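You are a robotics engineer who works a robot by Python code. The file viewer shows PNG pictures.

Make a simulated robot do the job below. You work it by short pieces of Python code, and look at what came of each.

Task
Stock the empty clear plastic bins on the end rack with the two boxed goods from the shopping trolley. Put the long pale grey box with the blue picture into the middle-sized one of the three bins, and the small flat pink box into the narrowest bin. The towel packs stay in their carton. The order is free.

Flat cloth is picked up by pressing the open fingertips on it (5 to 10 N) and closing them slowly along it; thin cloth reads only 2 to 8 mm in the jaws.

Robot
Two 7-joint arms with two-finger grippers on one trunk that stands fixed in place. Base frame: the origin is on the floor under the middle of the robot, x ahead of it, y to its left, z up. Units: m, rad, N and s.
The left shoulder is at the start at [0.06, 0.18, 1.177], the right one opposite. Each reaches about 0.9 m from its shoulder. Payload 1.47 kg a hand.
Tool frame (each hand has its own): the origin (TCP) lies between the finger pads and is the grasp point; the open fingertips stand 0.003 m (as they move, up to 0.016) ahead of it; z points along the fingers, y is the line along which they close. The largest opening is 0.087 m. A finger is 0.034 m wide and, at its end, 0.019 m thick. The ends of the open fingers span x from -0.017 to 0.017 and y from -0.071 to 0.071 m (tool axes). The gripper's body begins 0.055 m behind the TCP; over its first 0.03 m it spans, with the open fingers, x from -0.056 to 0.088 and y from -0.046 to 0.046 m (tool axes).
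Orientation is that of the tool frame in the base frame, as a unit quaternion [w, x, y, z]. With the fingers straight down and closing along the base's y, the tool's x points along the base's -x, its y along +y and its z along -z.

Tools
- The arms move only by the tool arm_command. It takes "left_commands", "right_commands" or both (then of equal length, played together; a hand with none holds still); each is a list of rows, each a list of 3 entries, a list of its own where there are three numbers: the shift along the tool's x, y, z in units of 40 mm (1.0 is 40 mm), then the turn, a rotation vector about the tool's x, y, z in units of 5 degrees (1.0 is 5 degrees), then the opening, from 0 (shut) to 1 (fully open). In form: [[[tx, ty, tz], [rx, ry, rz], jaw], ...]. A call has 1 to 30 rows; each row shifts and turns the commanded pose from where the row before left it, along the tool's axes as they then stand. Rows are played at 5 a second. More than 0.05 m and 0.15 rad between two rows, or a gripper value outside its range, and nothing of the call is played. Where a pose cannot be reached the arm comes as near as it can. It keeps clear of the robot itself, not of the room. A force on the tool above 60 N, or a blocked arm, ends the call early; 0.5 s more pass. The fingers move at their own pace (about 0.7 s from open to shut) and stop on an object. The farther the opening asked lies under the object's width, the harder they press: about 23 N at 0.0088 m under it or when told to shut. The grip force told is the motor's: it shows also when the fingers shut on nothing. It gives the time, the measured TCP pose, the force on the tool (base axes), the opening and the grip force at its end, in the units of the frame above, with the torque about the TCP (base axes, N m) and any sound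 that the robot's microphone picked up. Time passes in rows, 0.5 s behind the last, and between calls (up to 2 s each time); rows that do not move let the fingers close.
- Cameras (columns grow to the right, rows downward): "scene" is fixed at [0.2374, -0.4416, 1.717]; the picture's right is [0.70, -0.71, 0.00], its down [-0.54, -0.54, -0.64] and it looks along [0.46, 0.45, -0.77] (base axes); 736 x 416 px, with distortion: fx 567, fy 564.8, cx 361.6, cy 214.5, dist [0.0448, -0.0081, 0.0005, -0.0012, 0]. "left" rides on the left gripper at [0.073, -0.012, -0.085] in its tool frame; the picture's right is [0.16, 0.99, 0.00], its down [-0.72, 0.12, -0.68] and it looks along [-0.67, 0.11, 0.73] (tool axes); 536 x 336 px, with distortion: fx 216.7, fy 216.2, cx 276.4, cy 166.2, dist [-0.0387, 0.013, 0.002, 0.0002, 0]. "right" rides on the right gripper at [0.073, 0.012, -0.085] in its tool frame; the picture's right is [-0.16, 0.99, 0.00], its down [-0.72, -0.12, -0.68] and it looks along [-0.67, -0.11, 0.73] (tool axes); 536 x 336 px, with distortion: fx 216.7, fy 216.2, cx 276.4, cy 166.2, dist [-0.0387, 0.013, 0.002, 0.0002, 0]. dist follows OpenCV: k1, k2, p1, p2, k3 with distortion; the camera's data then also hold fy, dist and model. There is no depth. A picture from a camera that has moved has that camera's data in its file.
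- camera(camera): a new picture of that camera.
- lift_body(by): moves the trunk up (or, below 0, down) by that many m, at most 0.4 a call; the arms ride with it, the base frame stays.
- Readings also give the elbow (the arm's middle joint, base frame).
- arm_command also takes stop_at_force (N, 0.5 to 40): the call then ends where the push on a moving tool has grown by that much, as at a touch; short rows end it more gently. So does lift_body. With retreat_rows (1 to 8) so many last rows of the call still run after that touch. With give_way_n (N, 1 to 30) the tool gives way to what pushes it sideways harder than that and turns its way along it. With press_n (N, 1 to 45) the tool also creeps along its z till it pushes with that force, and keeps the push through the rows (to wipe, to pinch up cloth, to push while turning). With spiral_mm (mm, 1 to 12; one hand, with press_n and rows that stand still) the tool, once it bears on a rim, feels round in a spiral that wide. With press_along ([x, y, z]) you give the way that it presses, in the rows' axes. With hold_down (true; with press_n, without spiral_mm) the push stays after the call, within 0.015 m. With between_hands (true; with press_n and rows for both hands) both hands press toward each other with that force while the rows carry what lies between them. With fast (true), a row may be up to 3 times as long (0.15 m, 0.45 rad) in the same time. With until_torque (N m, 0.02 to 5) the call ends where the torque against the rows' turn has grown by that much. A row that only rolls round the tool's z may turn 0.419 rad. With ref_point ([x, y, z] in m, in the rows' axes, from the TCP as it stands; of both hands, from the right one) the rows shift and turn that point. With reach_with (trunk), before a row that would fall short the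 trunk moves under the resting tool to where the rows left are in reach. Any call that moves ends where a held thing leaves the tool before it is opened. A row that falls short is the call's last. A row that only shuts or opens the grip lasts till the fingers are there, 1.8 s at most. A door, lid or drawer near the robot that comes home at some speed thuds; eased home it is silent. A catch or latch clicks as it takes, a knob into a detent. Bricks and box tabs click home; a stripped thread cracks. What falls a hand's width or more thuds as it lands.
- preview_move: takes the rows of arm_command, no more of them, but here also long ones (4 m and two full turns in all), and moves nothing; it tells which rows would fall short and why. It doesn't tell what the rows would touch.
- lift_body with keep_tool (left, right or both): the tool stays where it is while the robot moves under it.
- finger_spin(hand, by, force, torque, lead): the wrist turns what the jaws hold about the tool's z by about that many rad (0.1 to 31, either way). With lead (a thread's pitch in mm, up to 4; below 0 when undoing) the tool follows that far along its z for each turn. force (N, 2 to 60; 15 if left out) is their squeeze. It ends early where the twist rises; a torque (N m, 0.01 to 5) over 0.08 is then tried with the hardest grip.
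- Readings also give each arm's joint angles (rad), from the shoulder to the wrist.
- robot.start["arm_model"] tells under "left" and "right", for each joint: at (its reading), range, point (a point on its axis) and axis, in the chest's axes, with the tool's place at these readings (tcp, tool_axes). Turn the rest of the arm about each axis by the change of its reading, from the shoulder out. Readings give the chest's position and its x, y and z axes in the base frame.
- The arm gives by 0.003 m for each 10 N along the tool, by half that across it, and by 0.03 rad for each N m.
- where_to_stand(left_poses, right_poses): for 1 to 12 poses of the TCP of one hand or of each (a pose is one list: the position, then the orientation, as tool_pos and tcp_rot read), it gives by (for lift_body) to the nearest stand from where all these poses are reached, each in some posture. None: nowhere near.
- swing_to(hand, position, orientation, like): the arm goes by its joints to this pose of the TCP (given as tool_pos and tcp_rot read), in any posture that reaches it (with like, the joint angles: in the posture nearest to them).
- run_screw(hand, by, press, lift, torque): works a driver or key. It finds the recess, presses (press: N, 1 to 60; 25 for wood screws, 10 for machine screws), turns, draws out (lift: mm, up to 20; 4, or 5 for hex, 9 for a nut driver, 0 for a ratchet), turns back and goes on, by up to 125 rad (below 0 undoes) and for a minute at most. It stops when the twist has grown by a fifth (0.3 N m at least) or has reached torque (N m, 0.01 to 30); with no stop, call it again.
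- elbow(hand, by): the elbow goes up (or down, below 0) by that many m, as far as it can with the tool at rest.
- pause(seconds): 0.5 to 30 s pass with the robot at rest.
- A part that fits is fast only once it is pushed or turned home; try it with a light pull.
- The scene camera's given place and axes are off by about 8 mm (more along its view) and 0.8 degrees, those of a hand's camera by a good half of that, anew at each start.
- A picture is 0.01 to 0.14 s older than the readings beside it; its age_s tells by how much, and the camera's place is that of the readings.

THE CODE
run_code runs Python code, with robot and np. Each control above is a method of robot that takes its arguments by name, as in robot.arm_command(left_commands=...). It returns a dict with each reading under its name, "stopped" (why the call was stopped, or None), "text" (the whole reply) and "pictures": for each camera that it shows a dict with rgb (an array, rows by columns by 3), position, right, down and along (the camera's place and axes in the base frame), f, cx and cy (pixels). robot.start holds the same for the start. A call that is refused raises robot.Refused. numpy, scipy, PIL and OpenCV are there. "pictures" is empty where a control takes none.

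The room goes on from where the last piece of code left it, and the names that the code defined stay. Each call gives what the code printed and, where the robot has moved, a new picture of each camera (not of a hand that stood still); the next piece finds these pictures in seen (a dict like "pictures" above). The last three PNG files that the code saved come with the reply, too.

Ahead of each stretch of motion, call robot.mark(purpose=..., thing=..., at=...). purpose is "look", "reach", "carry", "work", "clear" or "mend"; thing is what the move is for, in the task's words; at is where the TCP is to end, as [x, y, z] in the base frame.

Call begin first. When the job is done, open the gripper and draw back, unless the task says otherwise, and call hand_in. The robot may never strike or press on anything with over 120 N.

Request:
begin()

```text
The code runs in /workdir/runs/start0.
clock: 0.0
left_tool_pos: [0.5137, 0.2247, 1.2629]
left_tcp_rot: [0.0, 0.0, 1.0, 0.0]
left_wrist_force: [-0.6, -0.4, 0.6]
left_moment: [-0.02, 0.0, 0.04]
left_grip_width: 0.0869
left_grasp_force: 0.1
left_joint angles: [-0.077, 0.246, 0.045, 1.637, -0.37, 1.319, 0.225]
left_elbow: [0.1859, 0.2852, 1.5033]
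right_tool_pos: [0.427, -0.1829, 1.2432]
right_tcp_rot: [0.001, 0.0, 1.0, 0.0]
right_wrist_force: [-0.2, 0.6, -0.9]
right_moment: [0.01, -0.01, -0.01]
right_grip_width: 0.087
right_grasp_force: 0.1
right_joint angles: [-0.136, 0.063, 0.096, 1.974, -0.37, 1.213, 0.382]
right_elbow: [0.1214, -0.2934, 1.5204]
trunk travel left (down, up): [-0.177, 0.053]
chest position: [0.0301, 0.0005, 1.1778]
chest axes: [[1.0, 0.0004, 0.0], [-0.0004, 1.0, 0.0], [0.0, 0.0, 1.0]]
at 0 s; pictures: scene, right, left
```

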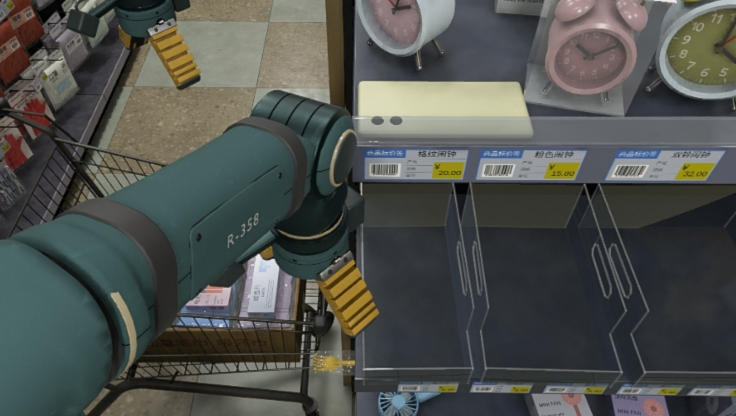

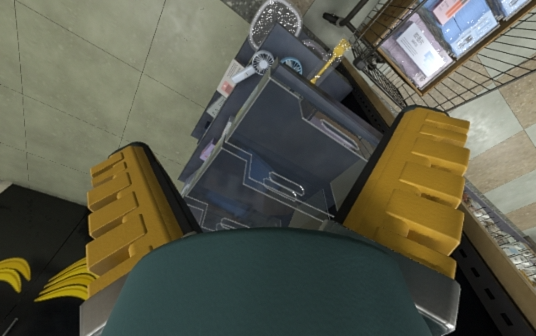

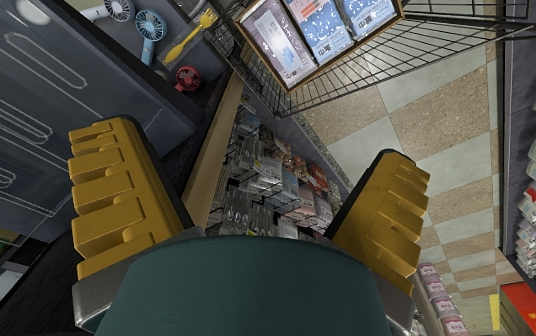

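```python
from PIL import Image
import cv2
S=robot.start
print(S.keys())
for k,p in S['pictures'].items():
    print(k,{a:(b if a!='rgb' else b.shape) for a,b in p.items()})
    Image.fromarray(p['rgb']).resize((p['rgb'].shape[1]*2,p['rgb'].shape[0]*2),Image.LANCZOS).save(f'{k}0.png')
print(S['arm_model'])
```

```text
dict_keys(['stopped', 'text', 'clock', 'left_tool_pos', 'left_tcp_rot', 'left_wrist_force', 'left_moment', 'left_grip_width', 'left_grasp_force', 'left_joint angles', 'left_elbow', 'right_tool_pos', 'right_tcp_rot', 'right_wrist_force', 'right_moment', 'right_grip_width', 'right_grasp_force', 'right_joint angles', 'right_elbow', 'trunk travel left (down, up)', 'chest position', 'chest axes', 'pictures', 'arm_model'])
scene {'position': array([ 0.2374, -0.4416,  1.717 ]), 'right': array([ 0.7049, -0.7093,  0.    ]), 'down': array([-0.5434, -0.54  , -0.6428]), 'along': array([ 0.4559,  0.4531, -0.7661]), 'f': 567.0, 'cx': 361.6, 'cy': 214.5, 'fy': 564.8, 'dist': array([ 0.0448, -0.0081,  0.0005, -0.0012,  0.    ]), 'model': 'radial', 'age_s': 0.073, 'rgb': (416, 736, 3)}
right {'position': array([ 0.3551, -0.1715,  1.3273]), 'right': array([ 0.1594,  0.9872, -0.0013]), 'down': array([ 0.7227, -0.1158,  0.6813]), 'along': array([ 0.6724, -0.1095, -0.7319]), 'f': 216.7, 'cx': 276.4, 'cy': 166.2, 'fy': 216.2, 'dist': array([-0.0387,  0.013 ,  0.002 ,  0.0002,  0.    ]), 'model': 'radial', 'age_s': 0.032, 'rgb': (336, 536, 3)}
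left {'position': array([0.441 , 0.2141, 1.3481]), 'right': array([-0.159 ,  0.9873,  0.0013]), 'down': array([0.7241, 0.1157, 0.68  ]), 'along': array([ 0.6712,  0.109 , -0.7333]), 'f': 216.7, 'cx': 276.4, 'cy': 166.2, 'fy': 216.2, 'dist': array([-0.0387,  0.013 ,  0.002 ,  0.0002,  0.    ]), 'model': 'radial', 'age_s': 0.021, 'rgb': (336, 536, 3)}
{'left': {'at': [-0.07749, 0.24662, 0.04451, 1.63747, -0.37053, 1.31929, 0.22585], 'range': [[-2.25147, 2.25147], [-1.46608, 2.05949], [-2.56563, 2.56563], [0.03491, 2.56563], [-2.86234, 2.86234], [-2.00713, 2.00713], [-3.00197, 3.00197]], 'point': [[0.03, 0.1229, -0.1556], [0.03, 0.1797, 0.0], [0.0566, 0.2141, 0.1002], [0.1547, 0.2869, 0.3269], [0.2677, 0.275, 0.334], [0.4834, 0.2255, 0.2772], [0.4834, 0.2255, 0.2072]], 'axis': [[0.0, 0.3429, 0.9394], [0.0774, 0.9366, -0.3419], [-0.2433, -0.3148, -0.9175], [0.1204, 0.9287, -0.3506], [-0.9441, 0.2164, 0.2488], [0.2234, 0.9747, 0.0001], [-0.0001, -0.0001, 1.0]], 'slides': [False, False, False, False, False, False, False], 'tcp': [0.4834, 0.2255, 0.0848], 'tool_axes': [[-1.0, -0.0005, -0.0001], [-0.0005, 1.0, 0.0001], [0.0001, 0.0001, -1.0]]}, 'right': {'at': [-0.13648, 0.06196, 0.09547, 1.97467, -0.37053, 1.21265, 0.3817], 'range': [[-2.25147, 2.25147], [-1.46608, 2.05949], [-2.56563, 2.56563], [0.03491, 2.56563], [-2.86234, 2.86234], [-2.00713, 2.00713], [-3.00197, 3.00197]], 'point': [[0.03, -0.1229, -0.1556], [0.03, -0.1797, 0.0], [0.0367, -0.2162, 0.1027], [0.0888, -0.2925, 0.3431], [0.1987, -0.263, 0.3382], [0.3972, -0.1832, 0.2581], [0.3972, -0.1832, 0.1881]], 'axis': [[0.0, 0.3429, -0.9394], [-0.1361, 0.9306, 0.3397], [0.0614, -0.3343, 0.9405], [-0.2298, 0.9122, 0.3393], [0.869, 0.3493, -0.3505], [-0.3729, 0.9279, 0.0001], [0.0, 0.0001, -1.0]], 'slides': [False, False,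 False, False, False, False, False], 'tcp': [0.3972, -0.1832, 0.0657], 'tool_axes': [[-1.0, -0.0005, 0.0], [-0.0005, 1.0, 0.0001], [0.0, 0.0001, -1.0]]}}
at 0 s; pictures: scene0.png, right0.png, left0.png
```

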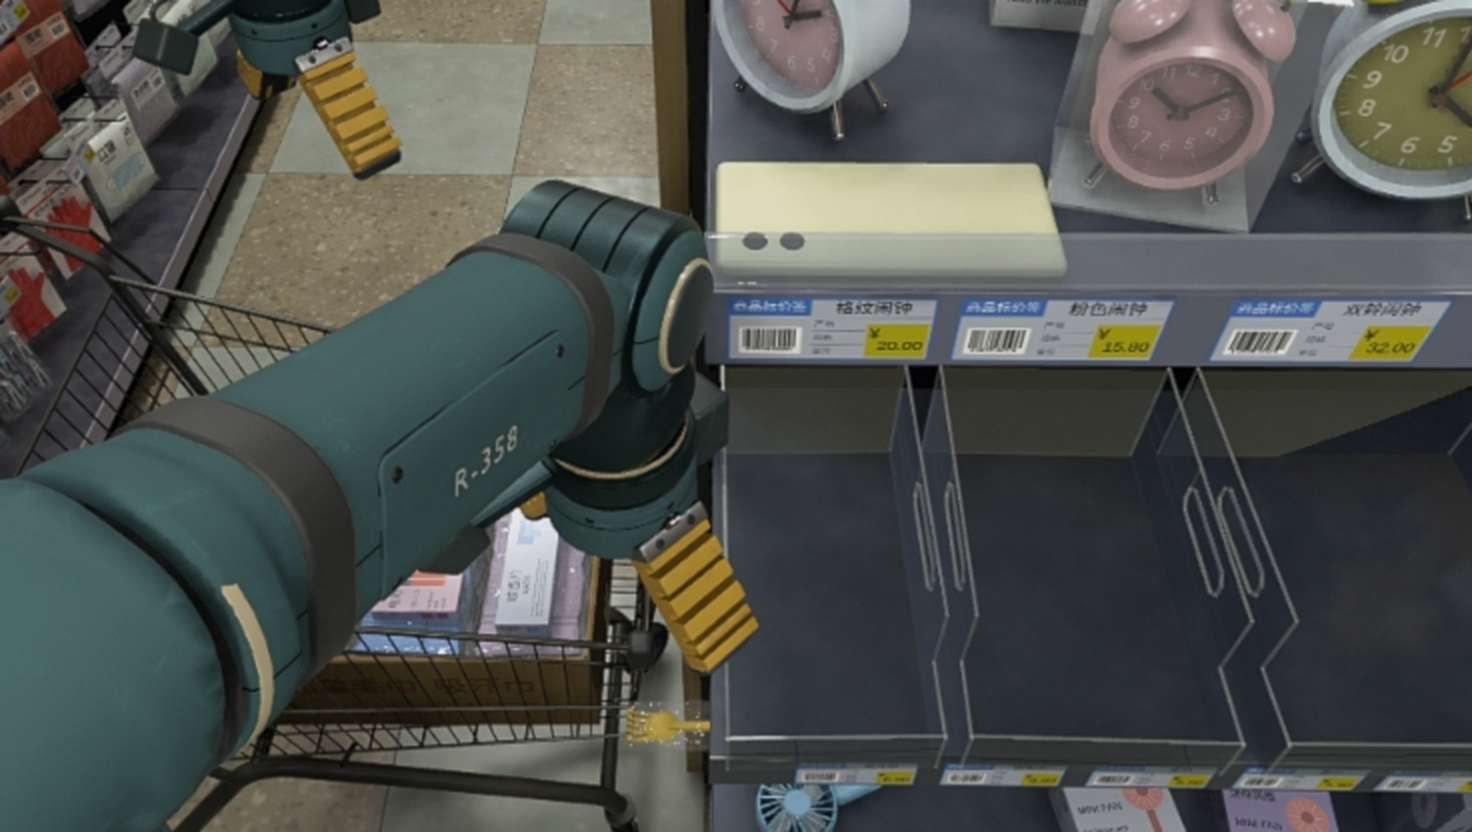

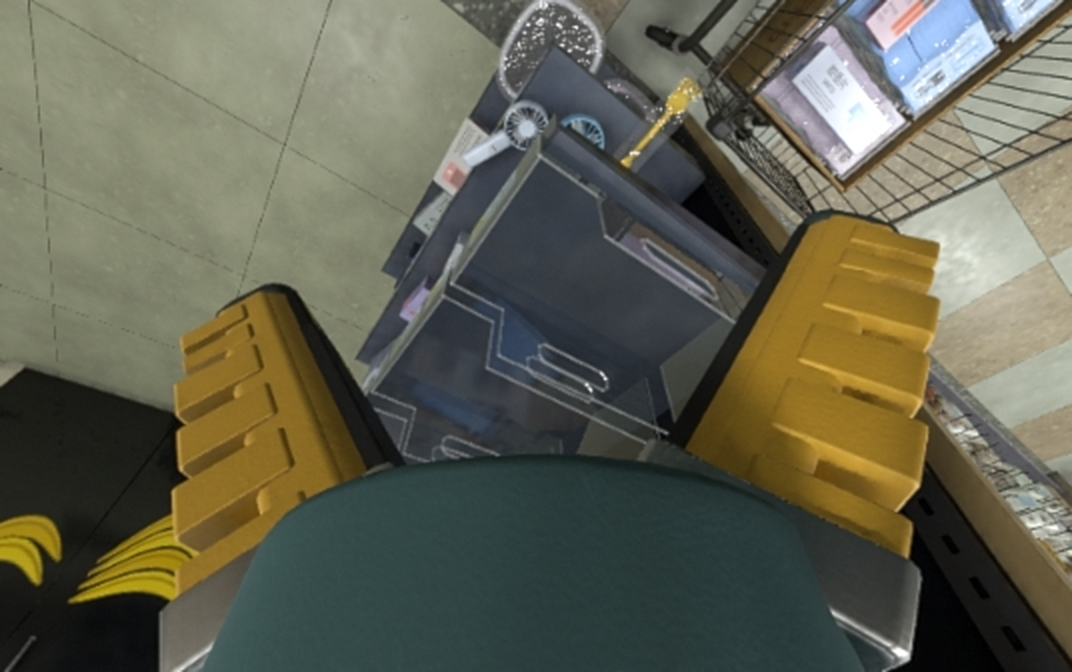

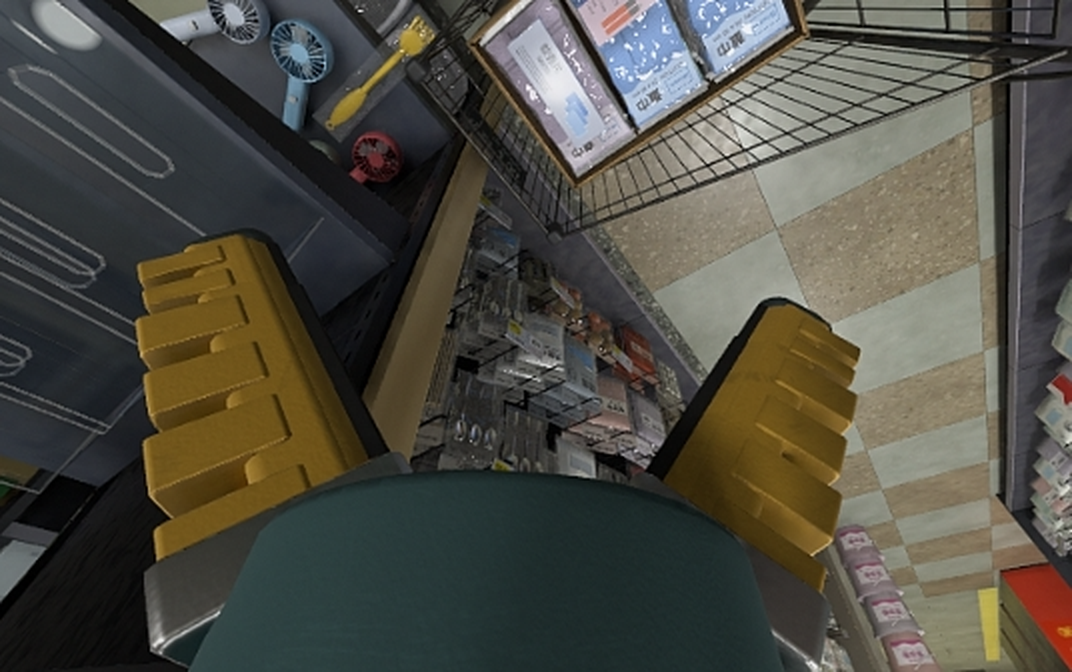

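```python
from PIL import ImageDraw
from scipy.spatial.transform import Rotation as R
def K(p): return np.array([[p['f'],0,p['cx']],[0,p['fy'],p['cy']],[0,0,1.]])
def Rc(p):
    M=np.stack([p['right'],p['down'],p['along']],1)
    U,_,Vt=np.linalg.svd(M); return U@Vt
def ray(p,uv):
    n=cv2.undistortPointsIter(np.array([[uv]],float),K(p),np.array(p['dist'],float),None,None,(cv2.TERM_CRITERIA_COUNT|cv2.TERM_CRITERIA_EPS,100,1e-9))[0,0]
    d=Rc(p)@np.array([n[0],n[1],1.]); return np.array(p['position']),d/np.linalg.norm(d)
def proj(p,X):
    X=np.atleast_2d(np.array(X,float)); Xc=(X-p['position'])@Rc(p)
    uv,_=cv2.projectPoints(Xc,np.zeros(3),np.zeros(3),K(p),np.array(p['dist'],float)); return uv[:,0]
def onz(p,uv,z):
    o,d=ray(p,uv); return o+d*(z-o[2])/d[2]
def tri(*obs):
    A=np.zeros((3,3));b=np.zeros(3);rs=[]
    for p,uv in obs:
        o,d=ray(p,uv);P=np.eye(3)-np.outer(d,d);A+=P;b+=P@o;rs.append((o,P))
    X=np.linalg.solve(A,b); return X,[round(float(np.linalg.norm(P@(X-o))),4) for o,P in rs]
def crop(p,box,s,name,grid=10,pts=None,gain=1.0):
    x0,y0,x1,y1=box
    a=p['rgb']
    if gain!=1.0: a=(255*(a/255.)**(1/gain)).astype(np.uint8)
    im=Image.fromarray(a).crop(box).resize(((x1-x0)*s,(y1-y0)*s),Image.BICUBIC)
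    d=ImageDraw.Draw(im)
    if grid:
        for x in range((x0//grid+1)*grid,x1,grid):
            X=(x-x0+.5)*s; d.line([X,0,X,7],fill=(255,255,0)); d.text((X+2,7),str(x),fill=(255,255,0))
        for y in range((y0//grid+1)*grid,y1,grid):
            Y=(y-y0+.5)*s; d.line([0,Y,7,Y],fill=(255,255,0)); d.text((8,Y-4),str(y),fill=(255,255,0))
    if pts is not None:
        for u,v in pts:
            X=(u-x0+.5)*s;Y=(v-y0+.5)*s; d.ellipse([X-3,Y-3,X+3,Y+3],outline=(255,0,0))
    im.save(name)
np.set_printoptions(precision=4,suppress=True)
P0=S['pictures']
crop(P0['scene'],(160,235,320,375),7,'a.png')
crop(P0['right'],(350,0,536,125),7,'b.png')
crop(P0['left'],(200,0,420,130),6,'c.png')
```

```text
at 0 s; pictures: a.png, b.png, c.png
```

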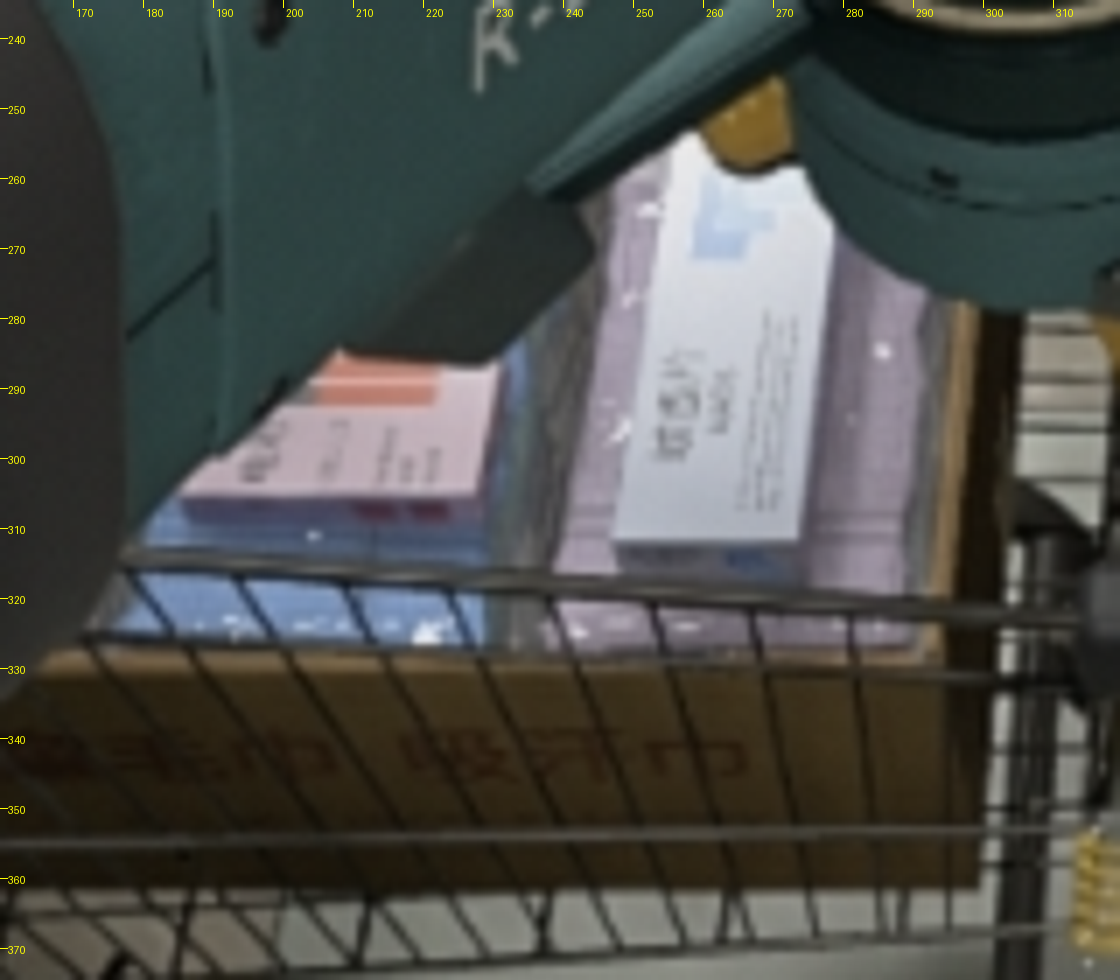

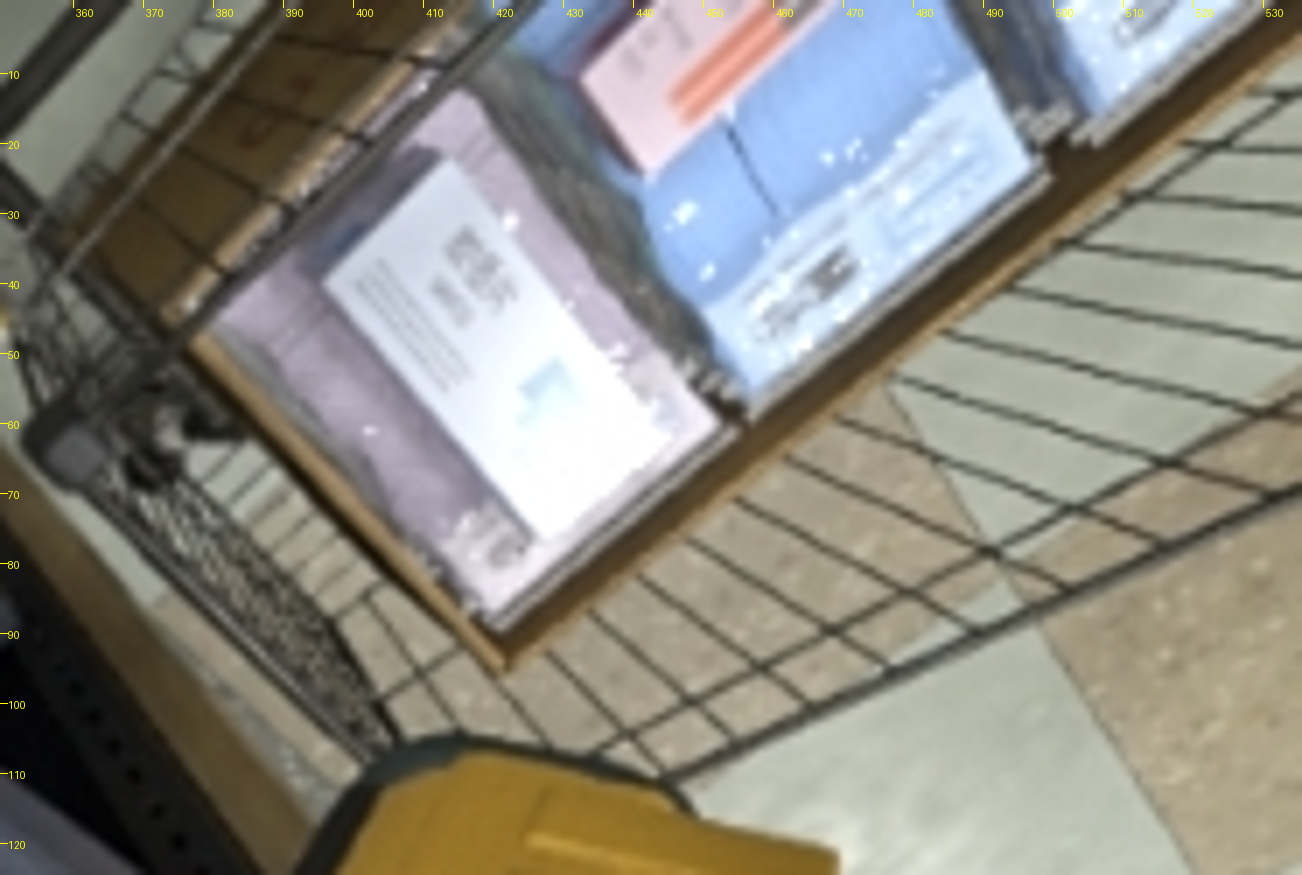

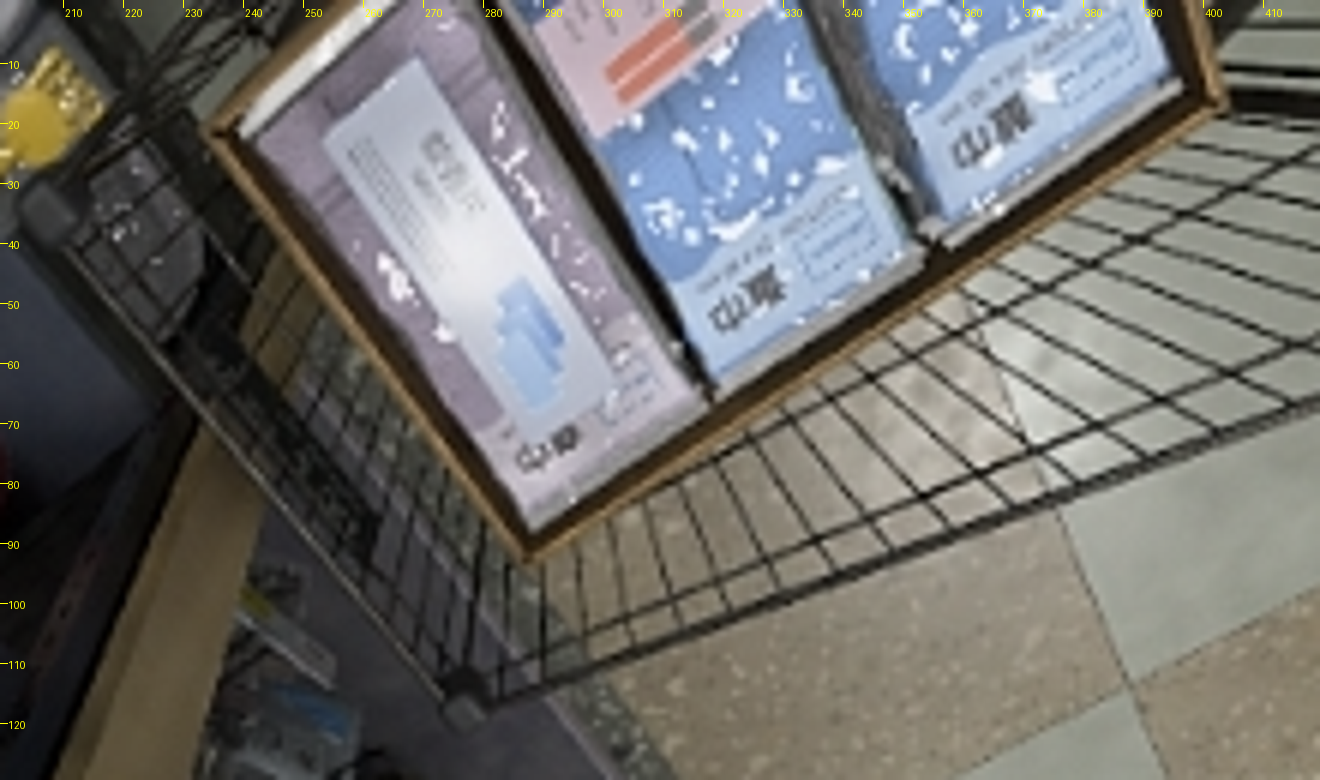

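```python
sc,rr,ll=P0['scene'],P0['right'],P0['left']
U=np.array([0.7071,-0.7071,0]);V=np.array([0.7071,0.7071,0]);Z=np.array([0,0,1.])
def uvz(X): return np.array([X@U,X@V,X[2]])
def T(n,*o):
    X,e=tri(*o); print(n,X,'uvz',uvz(X),e); return X
g1=T('grey near-left',(sc,(247.3,311.5)),(rr,(413,21.6)),(ll,(268.6,8.7)))
g2=T('grey near-right',(sc,(273.4,311.5)),(rr,(395.7,40)),(ll,(253,22)))
g3=T('grey far-right',(rr,(427,77)),(ll,(286.5,72.5)))
g4=T('grey far-left',(rr,(446,61)),(ll,(302.5,62)))
p1=T('pink near-right',(sc,(227.6,305)),(rr,(432.4,11)))
p2=T('pink far-right',(rr,(442,24.5)),(ll,(298.7,22.5)),(sc,(231,285.5)))
T('carton near right',(sc,(294,329.5)),(rr,(373.5,45)),(ll,(233.5,21)))
T('carton far right',(rr,(421.5,95)),(ll,(287.5,93)))
T('trolley near right',(sc,(320,322)),(rr,(359,63)),(ll,(207,34.5)))
crop(sc,(340,170,560,416),5,'a.png',gain=1.5)
crop(sc,(540,170,736,416),5,'b.png',gain=1.5)
crop(rr,(170,40,400,240),5,'c.png',gain=1.5)
```

```text
grey near-left [0.525  0.2058 0.5866] uvz [0.2257 0.5167 0.5866] [0.0025, 0.0021, 0.0006]
grey near-right [0.5662 0.164  0.5879] uvz [0.2844 0.5163 0.5879] [0.0022, 0.0029, 0.0007]
grey far-right [0.6983 0.2905 0.5911] uvz [0.2884 0.6992 0.5911] [0.0025, 0.0025]
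grey far-left [0.6544 0.3368 0.5908] uvz [0.2246 0.7008 0.5908] [0.001, 0.001]
pink near-right [0.5158 0.2825 0.5363] uvz [0.1649 0.5644 0.5363] [0.0023, 0.0023]
pink far-right [0.5475 0.3016 0.5694] uvz [0.1739 0.6004 0.5694] [0.0032, 0.0003, 0.0035]
carton near right [0.5749 0.104  0.5717] uvz [0.333  0.4801 0.5717] [0.0031, 0.0034, 0.0003]
carton far right [0.785  0.3128 0.5547] uvz [0.3339 0.7763 0.5547] [0.0016, 0.0016]
trolley near right [0.6027 0.0414 0.646 ] uvz [0.3969 0.4554 0.646 ] [0.0031, 0.0028, 0.0039]
at 0 s; pictures: a.png, b.png, c.png
```

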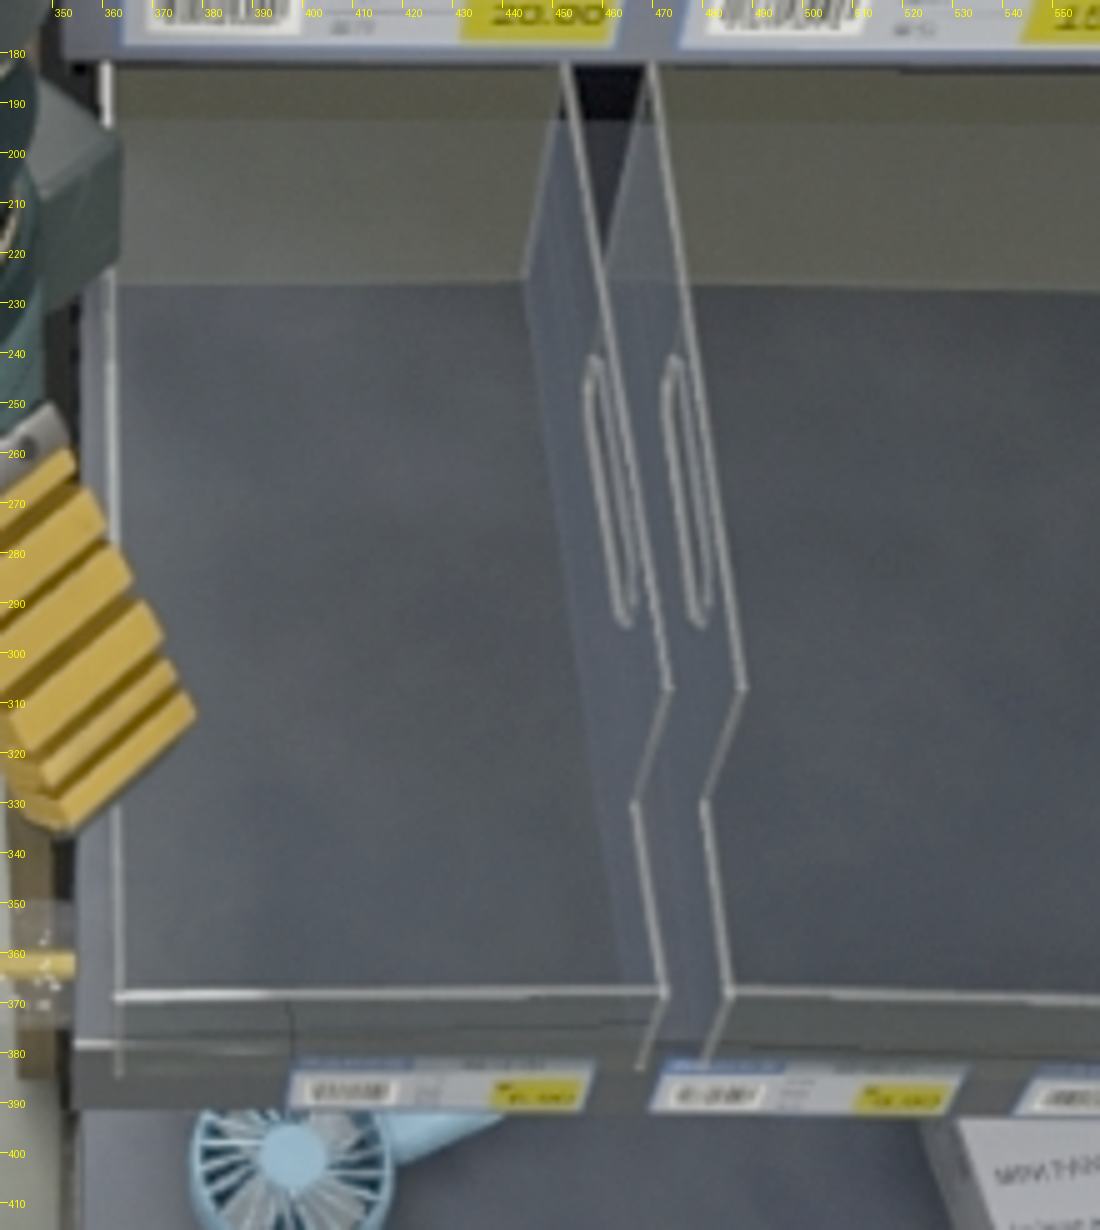

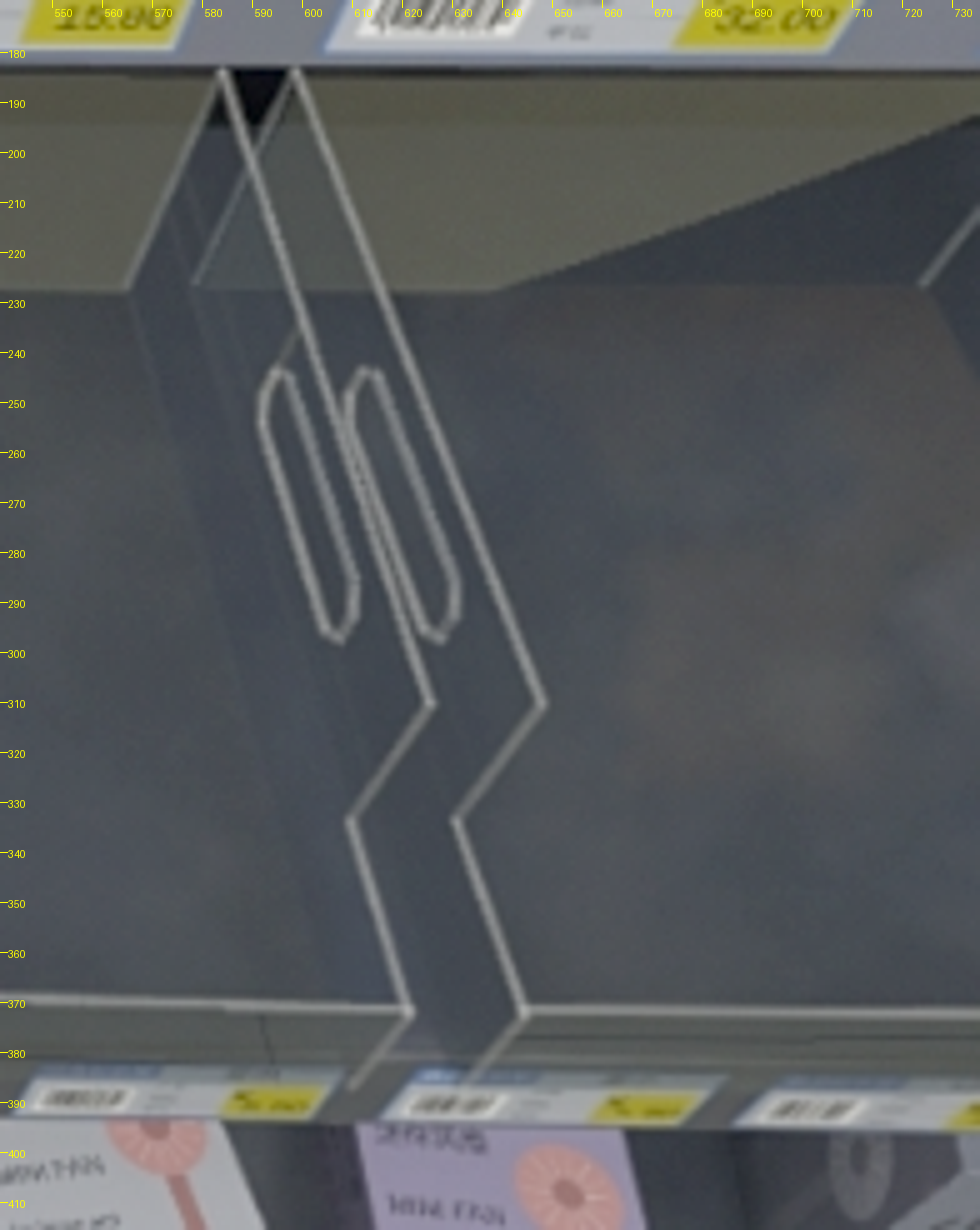

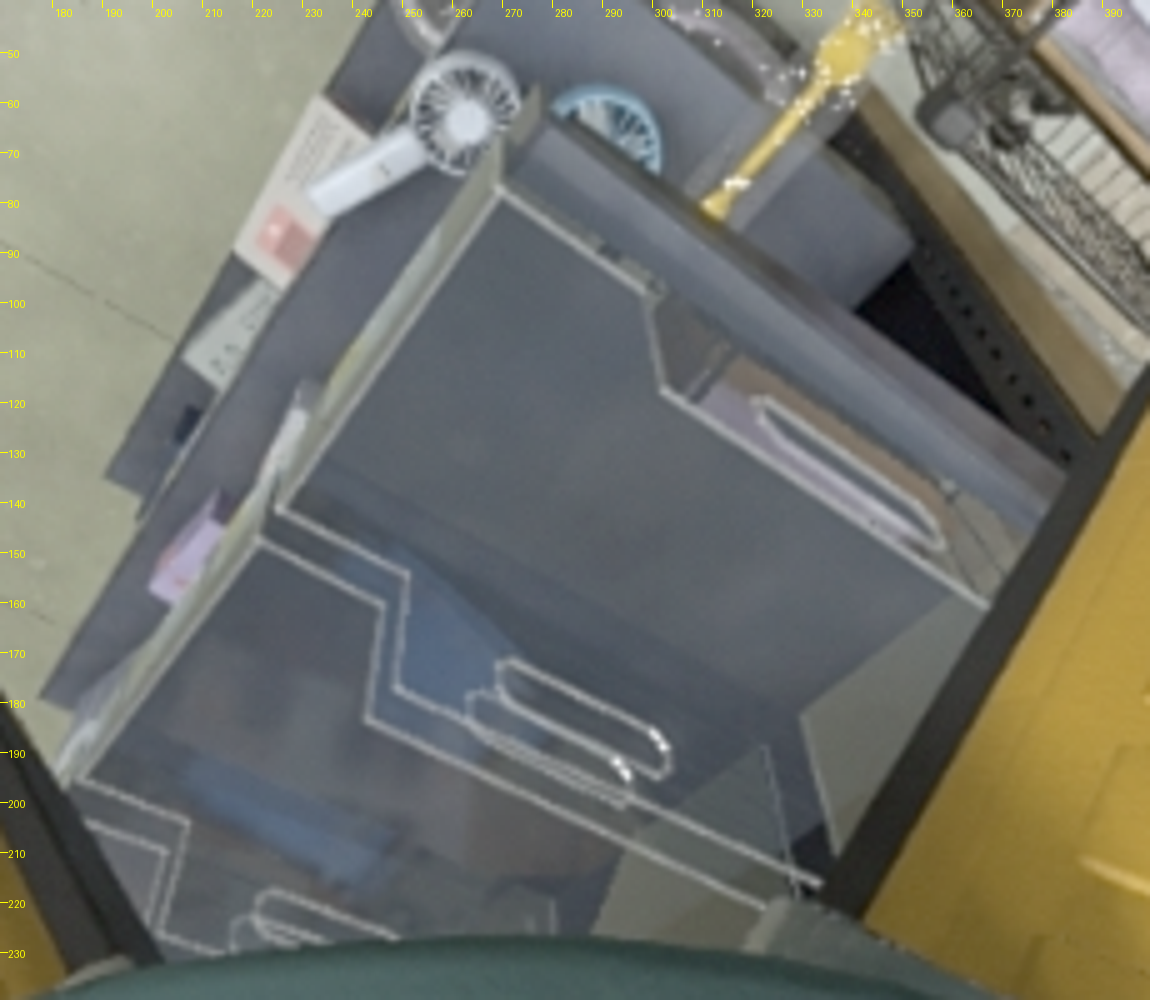

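```python
T('b1 FL top',(sc,(363,368.6)),(rr,(269.4,77.5)))
T('b1 FR top',(sc,(472.4,367.6)),(rr,(225.2,141.4)))
T('b1 R step low',(sc,(466.4,330.4)),(rr,(250.8,154.2)))
T('b1 R step hi',(sc,(473.4,307)),(rr,(248.8,177.2)))
T('b2 FL top',(sc,(485.4,367.6)),(rr,(221,147.4)))
T('b2 L step low',(sc,(480.2,330)),(rr,(246,160.4)))
T('b2 L step hi',(sc,(488.2,307)),(rr,(243,183.2)))
T('b2 FR top',(sc,(621.6,371.8)),(rr,(185,195.2)))
T('b2 R step low',(sc,(609.4,333.6)),(rr,(207,204)))
T('b2 R step hi',(sc,(625.8,310.2)),(rr,(201.4,226.4)))
T('b3 L step low',(sc,(630.6,333.4)),(rr,(203,209.6)))
T('b1 back R floor',(sc,(444.4,225.6)),(rr,(329.5,182.2)))
T('b2 back L floor',(sc,(459.6,226)),(rr,(322.6,188.6)))
T('b1 R slot front',(sc,(464.6,294.4)),(rr,(269,175)))
T('b1 R slot back',(sc,(458.4,241)),(rr,(303.4,191)))
crop(ll,(0,0,230,280),4,'a.png',gain=1.8)
crop(sc,(320,0,736,200),3,'b.png',grid=20,gain=1.2)
```

```text
b1 FL top [ 0.4802 -0.2035  0.9816] uvz [0.4834 0.1956 0.9816] [0.0004, 0.0004]
b1 FR top [ 0.5848 -0.3098  0.9881] uvz [0.6326 0.1945 0.9881] [0.001, 0.001]
b1 R step low [ 0.6244 -0.2688  0.9877] uvz [0.6316 0.2514 0.9877] [0.0012, 0.0012]
b1 R step hi [ 0.6266 -0.2679  1.0502] uvz [0.6325 0.2536 1.0502] [0.0019, 0.0019]
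b2 FL top [ 0.597  -0.3224  0.9889] uvz [0.6501 0.1942 0.9889] [0.001, 0.001]
b2 L step low [ 0.6384 -0.2825  0.9885] uvz [0.6512 0.2517 0.9885] [0.0013, 0.0013]
b2 L step hi [ 0.6399 -0.2823  1.0511] uvz [0.6521 0.2529 1.0511] [0.0017, 0.0017]
b2 FR top [ 0.7184 -0.4545  0.9948] uvz [0.8294 0.1866 0.9948] [0.0013, 0.0013]
b2 R step low [ 0.7587 -0.4144  0.9952] uvz [0.8295 0.2434 0.9952] [0.0017, 0.0017]
b2 R step hi [ 0.761  -0.4141  1.0572] uvz [0.8309 0.2452 1.0572] [0.0021, 0.0021]
b3 L step low [ 0.7811 -0.4348  0.9938] uvz [0.8598 0.2449 0.9938] [0.0019, 0.0019]
b1 back R floor [ 0.7833 -0.1032  0.9438] uvz [0.6268 0.4809 0.9438] [0.002, 0.002]
b2 back L floor [ 0.7997 -0.1229  0.9477] uvz [0.6524 0.4786 0.9477] [0.0034, 0.0034]
b1 R slot front [ 0.6529 -0.2374  1.0214] uvz [0.6295 0.2938 1.0214] [0.0039, 0.0039]
b1 R slot back [ 0.7215 -0.1717  1.0177] uvz [0.6316 0.3888 1.0177] [0.0005, 0.0005]
at 0 s; pictures: a.png, b.png
```

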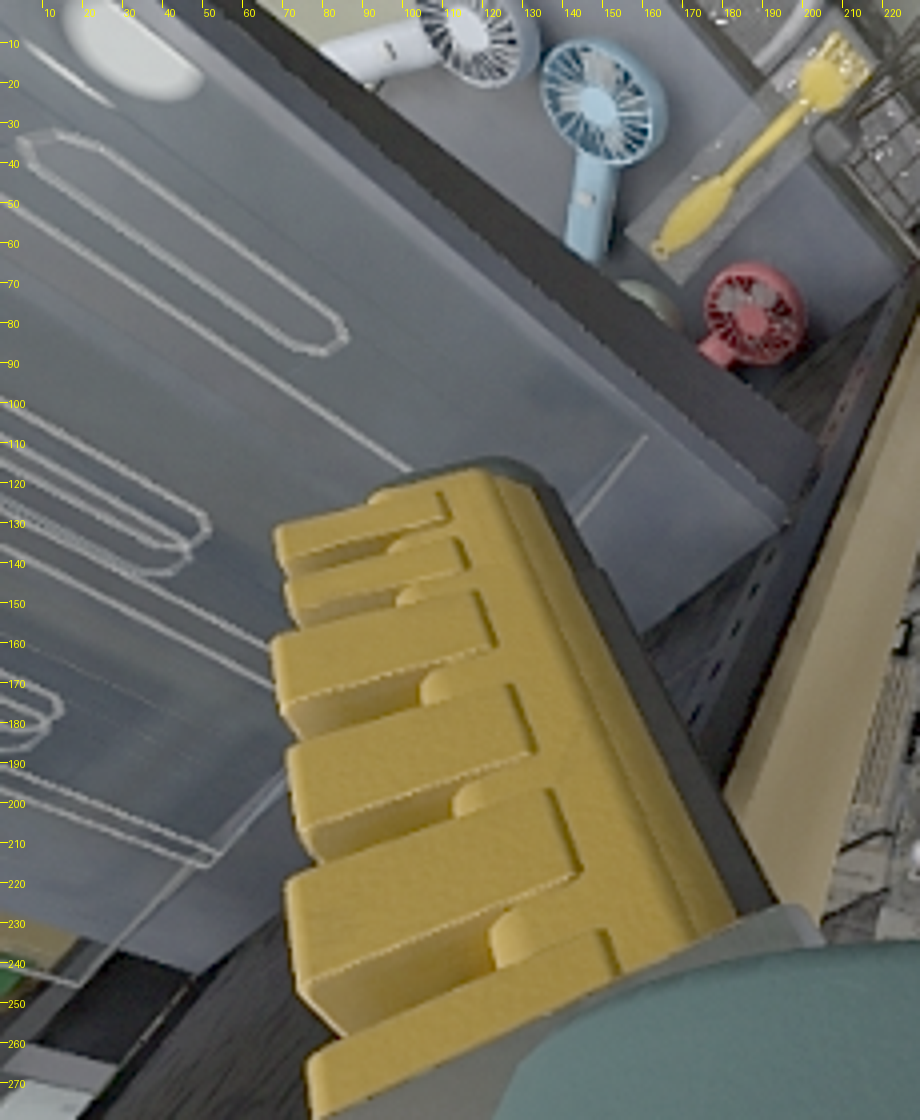

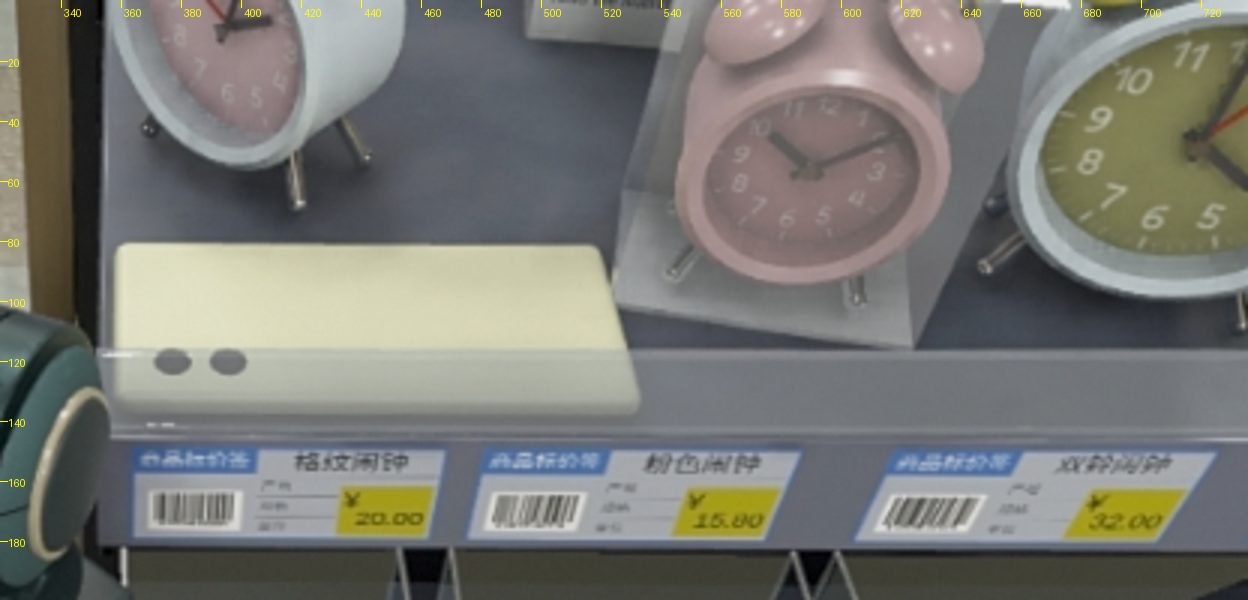

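```python
def W(u,v,z): return u*U+v*V+z*Z
for n,uv in [('b1 backL',(361.5,226)),('b1 backR',(444.4,225.6)),('b2 backL',(459.6,226)),('b2 backR',(565.4,227.4)),('b3 backL',(578,226.4)),('b3 backR',(724,226.4))]:
    print(n,uvz(onz(sc,uv,0.942)))
T('brush head',(sc,(326,362)),(rr,(338,51)),(ll,(205,21)))
T('trolley far right',(ll,(277,116)),(rr,(413,120)))
# rim line: plane intersection
def plane(p,a,b):
    o,d1=ray(p,a);_,d2=ray(p,b);n=np.cross(d1,d2);return o,n/np.linalg.norm(n)
def hit(p,uv,pl):
    o,d=ray(p,uv);return o+d*((pl[0]-o)@pl[1])/(d@pl[1])
pl=plane(sc,(180,314.6),(310,322.3))
for uv in [(372,51.5),(390,35),(410,15),(422,2.5)]: print('rim',uvz(hit(rr,uv,pl)), uvz(onz(rr,uv,0.655)))
for uv in [(180,314.6),(250,318.6),(310,322.3)]: print('rim sc',uvz(onz(sc,uv,0.65)),uvz(onz(sc,uv,0.68)))
for uv in [(185.5,305),(227.6,305),(231,285.5)]: print('pink',uvz(onz(sc,uv,0.575)))
for uv in [(432.4,11),(442,24.5),(469,0)]: print('pink r',uvz(onz(rr,uv,0.575)))
for uv in [(287,3),(298.7,22.5),(327,1)]: print('pink l',uvz(onz(ll,uv,0.575)))
R0=R.from_quat([0,1,0,0])
def ori(yaw,tilt=0):
    # yaw about base z from start; tilt>0: fingers point forward (away from the camera side)
    return R.from_euler('z',yaw,degrees=True)*R.from_euler('y',-tilt,degrees=True)*R0
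def q(r): x,y,z,w=r.as_quat(); return [w,x,y,z]
def rq(qq): return R.from_quat([qq[1],qq[2],qq[3],qq[0]])
print(ori(45,20).as_matrix())
def pose(p,r): return [float(a) for a in list(p)+q(r)]
for t in (0,10,15,20,25):
    print(t,robot.where_to_stand(right_poses=[pose(W(.256,.603,.572),ori(45,t)),pose(W(.74,.33,.955),ori(45,t)),pose(W(.45,.13,1.06),ori(45,t))])['text'])
print(robot.where_to_stand(left_poses=[pose(W(.12,.57,.565),ori(-45,0)),pose(W(.558,.32,.95),ori(45,0)),pose(W(.45,.2,1.08),ori(45,0))])['text'])
```

```text
b1 backL [0.4819 0.4794 0.942 ]
b1 backR [0.6273 0.4799 0.942 ]
b2 backL [0.6538 0.4789 0.942 ]
b2 backR [0.8373 0.4754 0.942 ]
b3 backL [0.8596 0.4776 0.942 ]
b3 backR [1.1087 0.4772 0.942 ]
brush head [0.5898 0.0072 0.5296] uvz [0.412  0.4221 0.5296] [0.0098, 0.0066, 0.0059]
trolley far right [0.8686 0.2858 0.5914] uvz [0.4121 0.8163 0.5914] [0.0014, 0.0014]
rim [0.3528 0.4659 0.6289] [0.3535 0.4533 0.655 ]
rim [0.2921 0.4797 0.612 ] [0.2969 0.4587 0.655 ]
rim [0.2357 0.4654 0.6454] [0.2376 0.4607 0.655 ]
rim [0.2095 0.4509 0.6753] [0.2044 0.4609 0.655 ]
rim sc [0.0961 0.4733 0.65  ] [0.1069 0.4559 0.68  ]
rim sc [0.2455 0.4624 0.65  ] [0.2521 0.4453 0.68  ]
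rim sc [0.373  0.4527 0.65  ] [0.376  0.4359 0.68  ]
pink [0.0765 0.5418 0.575 ]
pink [0.173 0.541 0.575]
pink [0.1729 0.5943 0.575 ]
pink r [0.1773 0.5434 0.575 ]
pink r [0.1776 0.5993 0.575 ]
pink r [0.1032 0.6014 0.575 ]
pink l [0.1756 0.5382 0.575 ]
pink l [0.1741 0.5995 0.575 ]
pink l [0.0791 0.6014 0.575 ]
[[-0.6645 -0.7071  0.2418]
 [-0.6645  0.7071  0.2418]
 [-0.342  -0.     -0.9397]]
0 by: None
10 by: None
15 by: None
20 by: None
25 by: None
by: None
at 0 s; pictures: scene
```

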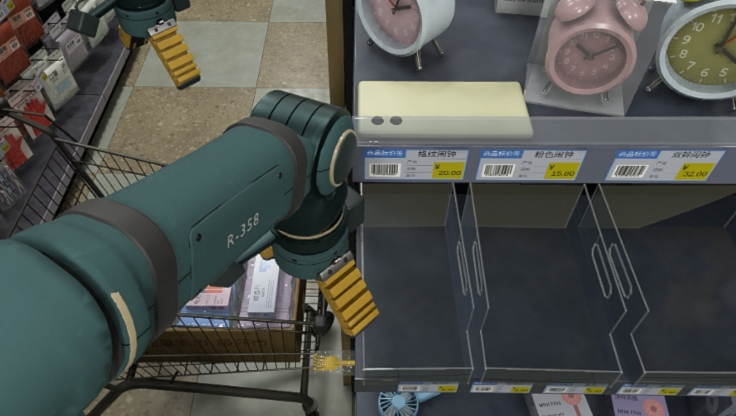

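```python
from scipy.optimize import least_squares
AM=S['arm_model']; CH=np.array(S['chest position'])
def fk(h,qs,dz=0):
    m=AM[h]; Rm=np.eye(3); t=np.zeros(3); pts=[]
    for i in range(7):
        p=np.array(m['point'][i]);a=np.array(m['axis'][i]);a=a/np.linalg.norm(a)
        pts.append(Rm@p+t)
        Ri=R.from_rotvec(a*(qs[i]-m['at'][i])).as_matrix()
        t=t+Rm@(p-Ri@p); Rm=Rm@Ri
    off=CH+Z*dz
    return Rm@np.array(m['tcp'])+t+off, Rm@np.array(m['tool_axes']).T, np.array(pts)+off
def ik(h,p,r,q0,dz=0,w=0.003):
    rg=np.array(AM[h]['range']);q0=np.clip(q0,rg[:,0]+1e-3,rg[:,1]-1e-3)
    def f(x):
        a,b,_=fk(h,x,dz); return np.r_[a-p,0.3*(R.from_matrix(b)*r.inv()).as_rotvec(),w*(x-q0)]
    s=least_squares(f,q0,bounds=(rg[:,0],rg[:,1])); return s.x,np.linalg.norm(s.fun[:6])
def test(h,n,p,r,dzs=(0,-0.09,-0.17)):
    print(h,n,robot.where_to_stand(**{h+'_poses':[pose(p,r)]})['text'])
    for dz in dzs:
        x,e=ik(h,p,r,np.array(AM[h]['at']),dz); print('    ',dz,x.round(2),round(e,4),'elbow',uvz(fk(h,x,dz)[2][3]).round(2))
for t in (10,20,30):
    test('right',f'pick {t}',W(.256,.603,.572),ori(45,t))
    test('right',f'place {t}',W(.74,.31,.955),ori(45,t))
for t in (0,20):
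    test('left',f'pick {t}',W(.125,.57,.565),ori(-45,t))
    test('left',f'place {t}',W(.558,.31,.95),ori(45,t))
```

```text
right pick 10 by: None
     0 [-0.41  2.06  0.    0.53 -0.5   0.49  0.02] 0.0783 elbow [0.24 0.24 1.03]
     -0.09 [-0.46  2.06  0.01  0.34 -0.39  0.73 -0.06] 0.0297 elbow [0.22 0.25 0.94]
     -0.17 [-0.49  1.96  0.12  0.34 -0.48  0.88 -0.05] 0.0012 elbow [0.22 0.26 0.9 ]
right place 10 by: None
     0 [ 0.31  1.18  0.23  0.78 -0.47  1.06 -0.84] 0.0002 elbow [0.5  0.06 1.24]
     -0.09 [ 0.26  1.06  0.23  0.77 -0.43  1.2  -0.84] 0.0002 elbow [0.49 0.06 1.2 ]
     -0.17 [ 0.21  1.01  0.22  0.63 -0.4   1.37 -0.86] 0.0003 elbow [0.48 0.06 1.14]
right pick 20 by: None
     0 [-0.39  2.06  0.    0.58 -0.56  0.31  0.08] 0.0629 elbow [0.24 0.24 1.03]
     -0.09 [-0.44  2.06  0.03  0.39 -0.42  0.53 -0.06] 0.0092 elbow [0.23 0.25 0.94]
     -0.17 [-0.45  1.78  0.09  0.77 -0.63  0.49  0.14] 0.0002 elbow [0.26 0.27 0.96]
right place 20 by: 0.0
     0 [ 0.42  1.12  0.35  0.93 -0.43  0.89 -0.89] 0.0002 elbow [0.51 0.03 1.25]
     -0.09 [ 0.37  0.99  0.34  0.92 -0.38  1.02 -0.88] 0.0001 elbow [0.5  0.02 1.21]
     -0.17 [ 0.31  0.92  0.32  0.83 -0.34  1.17 -0.88] 0.0002 elbow [0.48 0.03 1.16]
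right pick 30 by: None
     0 [-0.36  2.06 -0.    0.64 -0.85  0.11  0.34] 0.0531 elbow [0.25 0.24 1.02]
     -0.09 [-0.4   2.    0.06  0.59 -0.64  0.25  0.11] 0.0003 elbow [0.25 0.25 0.96]
     -0.17 [-0.5   1.72 -0.05  0.96 -0.63  0.15  0.28] 0.0001 elbow [0.26 0.27 0.98]
right place 30 by: 0.0
     0 [ 0.54  1.11  0.49  1.03 -0.4   0.75 -0.98] 0.0001 elbow [ 0.52 -0.01  1.25]
     -0.09 [ 0.49  0.96  0.47  1.04 -0.33  0.86 -0.95] 0.0001 elbow [ 0.51 -0.01  1.21]
     -0.17 [ 0.43  0.87  0.44  0.97 -0.27  1.   -0.94] 0.0001 elbow [ 0.49 -0.01  1.17]
left pick 0 by: -0.1
     0 [ 0.5   1.59 -0.09  1.22 -0.93  0.27 -0.38] 0.0001 elbow [0.03 0.5  1.08]
     -0.09 [ 0.41  1.34 -0.13  1.52 -0.97  0.23 -0.27] 0.0001 elbow [0.04 0.51 1.08]
     -0.17 [ 0.37  1.14 -0.11  1.71 -0.97  0.27 -0.26] 0.0001 elbow [0.03 0.51 1.08]
left place 0 by: 0.0
     0 [-0.58  1.36 -0.12  0.93 -0.21  1.04  1.45] 0.0001 elbow [0.25 0.27 1.28]
     -0.09 [-0.61  1.24 -0.09  0.92 -0.22  1.18  1.46] 0.0001 elbow [0.24 0.27 1.24]
     -0.17 [-0.63  1.17 -0.07  0.82 -0.23  1.35  1.45] 0.0001 elbow [0.23 0.26 1.18]
left pick 20 by: -0.1
     0 [ 0.83  1.57  0.2   1.28 -1.04  0.1  -0.65] 0.0001 elbow [-0.07  0.51  1.05]
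     -0.09 [ 0.7   1.31  0.08  1.58 -1.06 -0.01 -0.46] 0.0001 elbow [-0.06  0.53  1.06]
     -0.17 [ 0.66  1.1   0.08  1.78 -1.03  0.01 -0.43] 0.0001 elbow [-0.06  0.53  1.06]
left place 20 by: 0.0
     0 [-0.76  1.39 -0.29  1.01 -0.4   0.97  1.69] 0.0001 elbow [0.26 0.21 1.29]
     -0.09 [-0.77  1.25 -0.25  1.01 -0.43  1.11  1.65] 0.0001 elbow [0.24 0.21 1.25]
     -0.17 [-0.78  1.16 -0.21  0.94 -0.45  1.27  1.61] 0.0001 elbow [0.23 0.22 1.19]
at 0 s; pictures: scene
```

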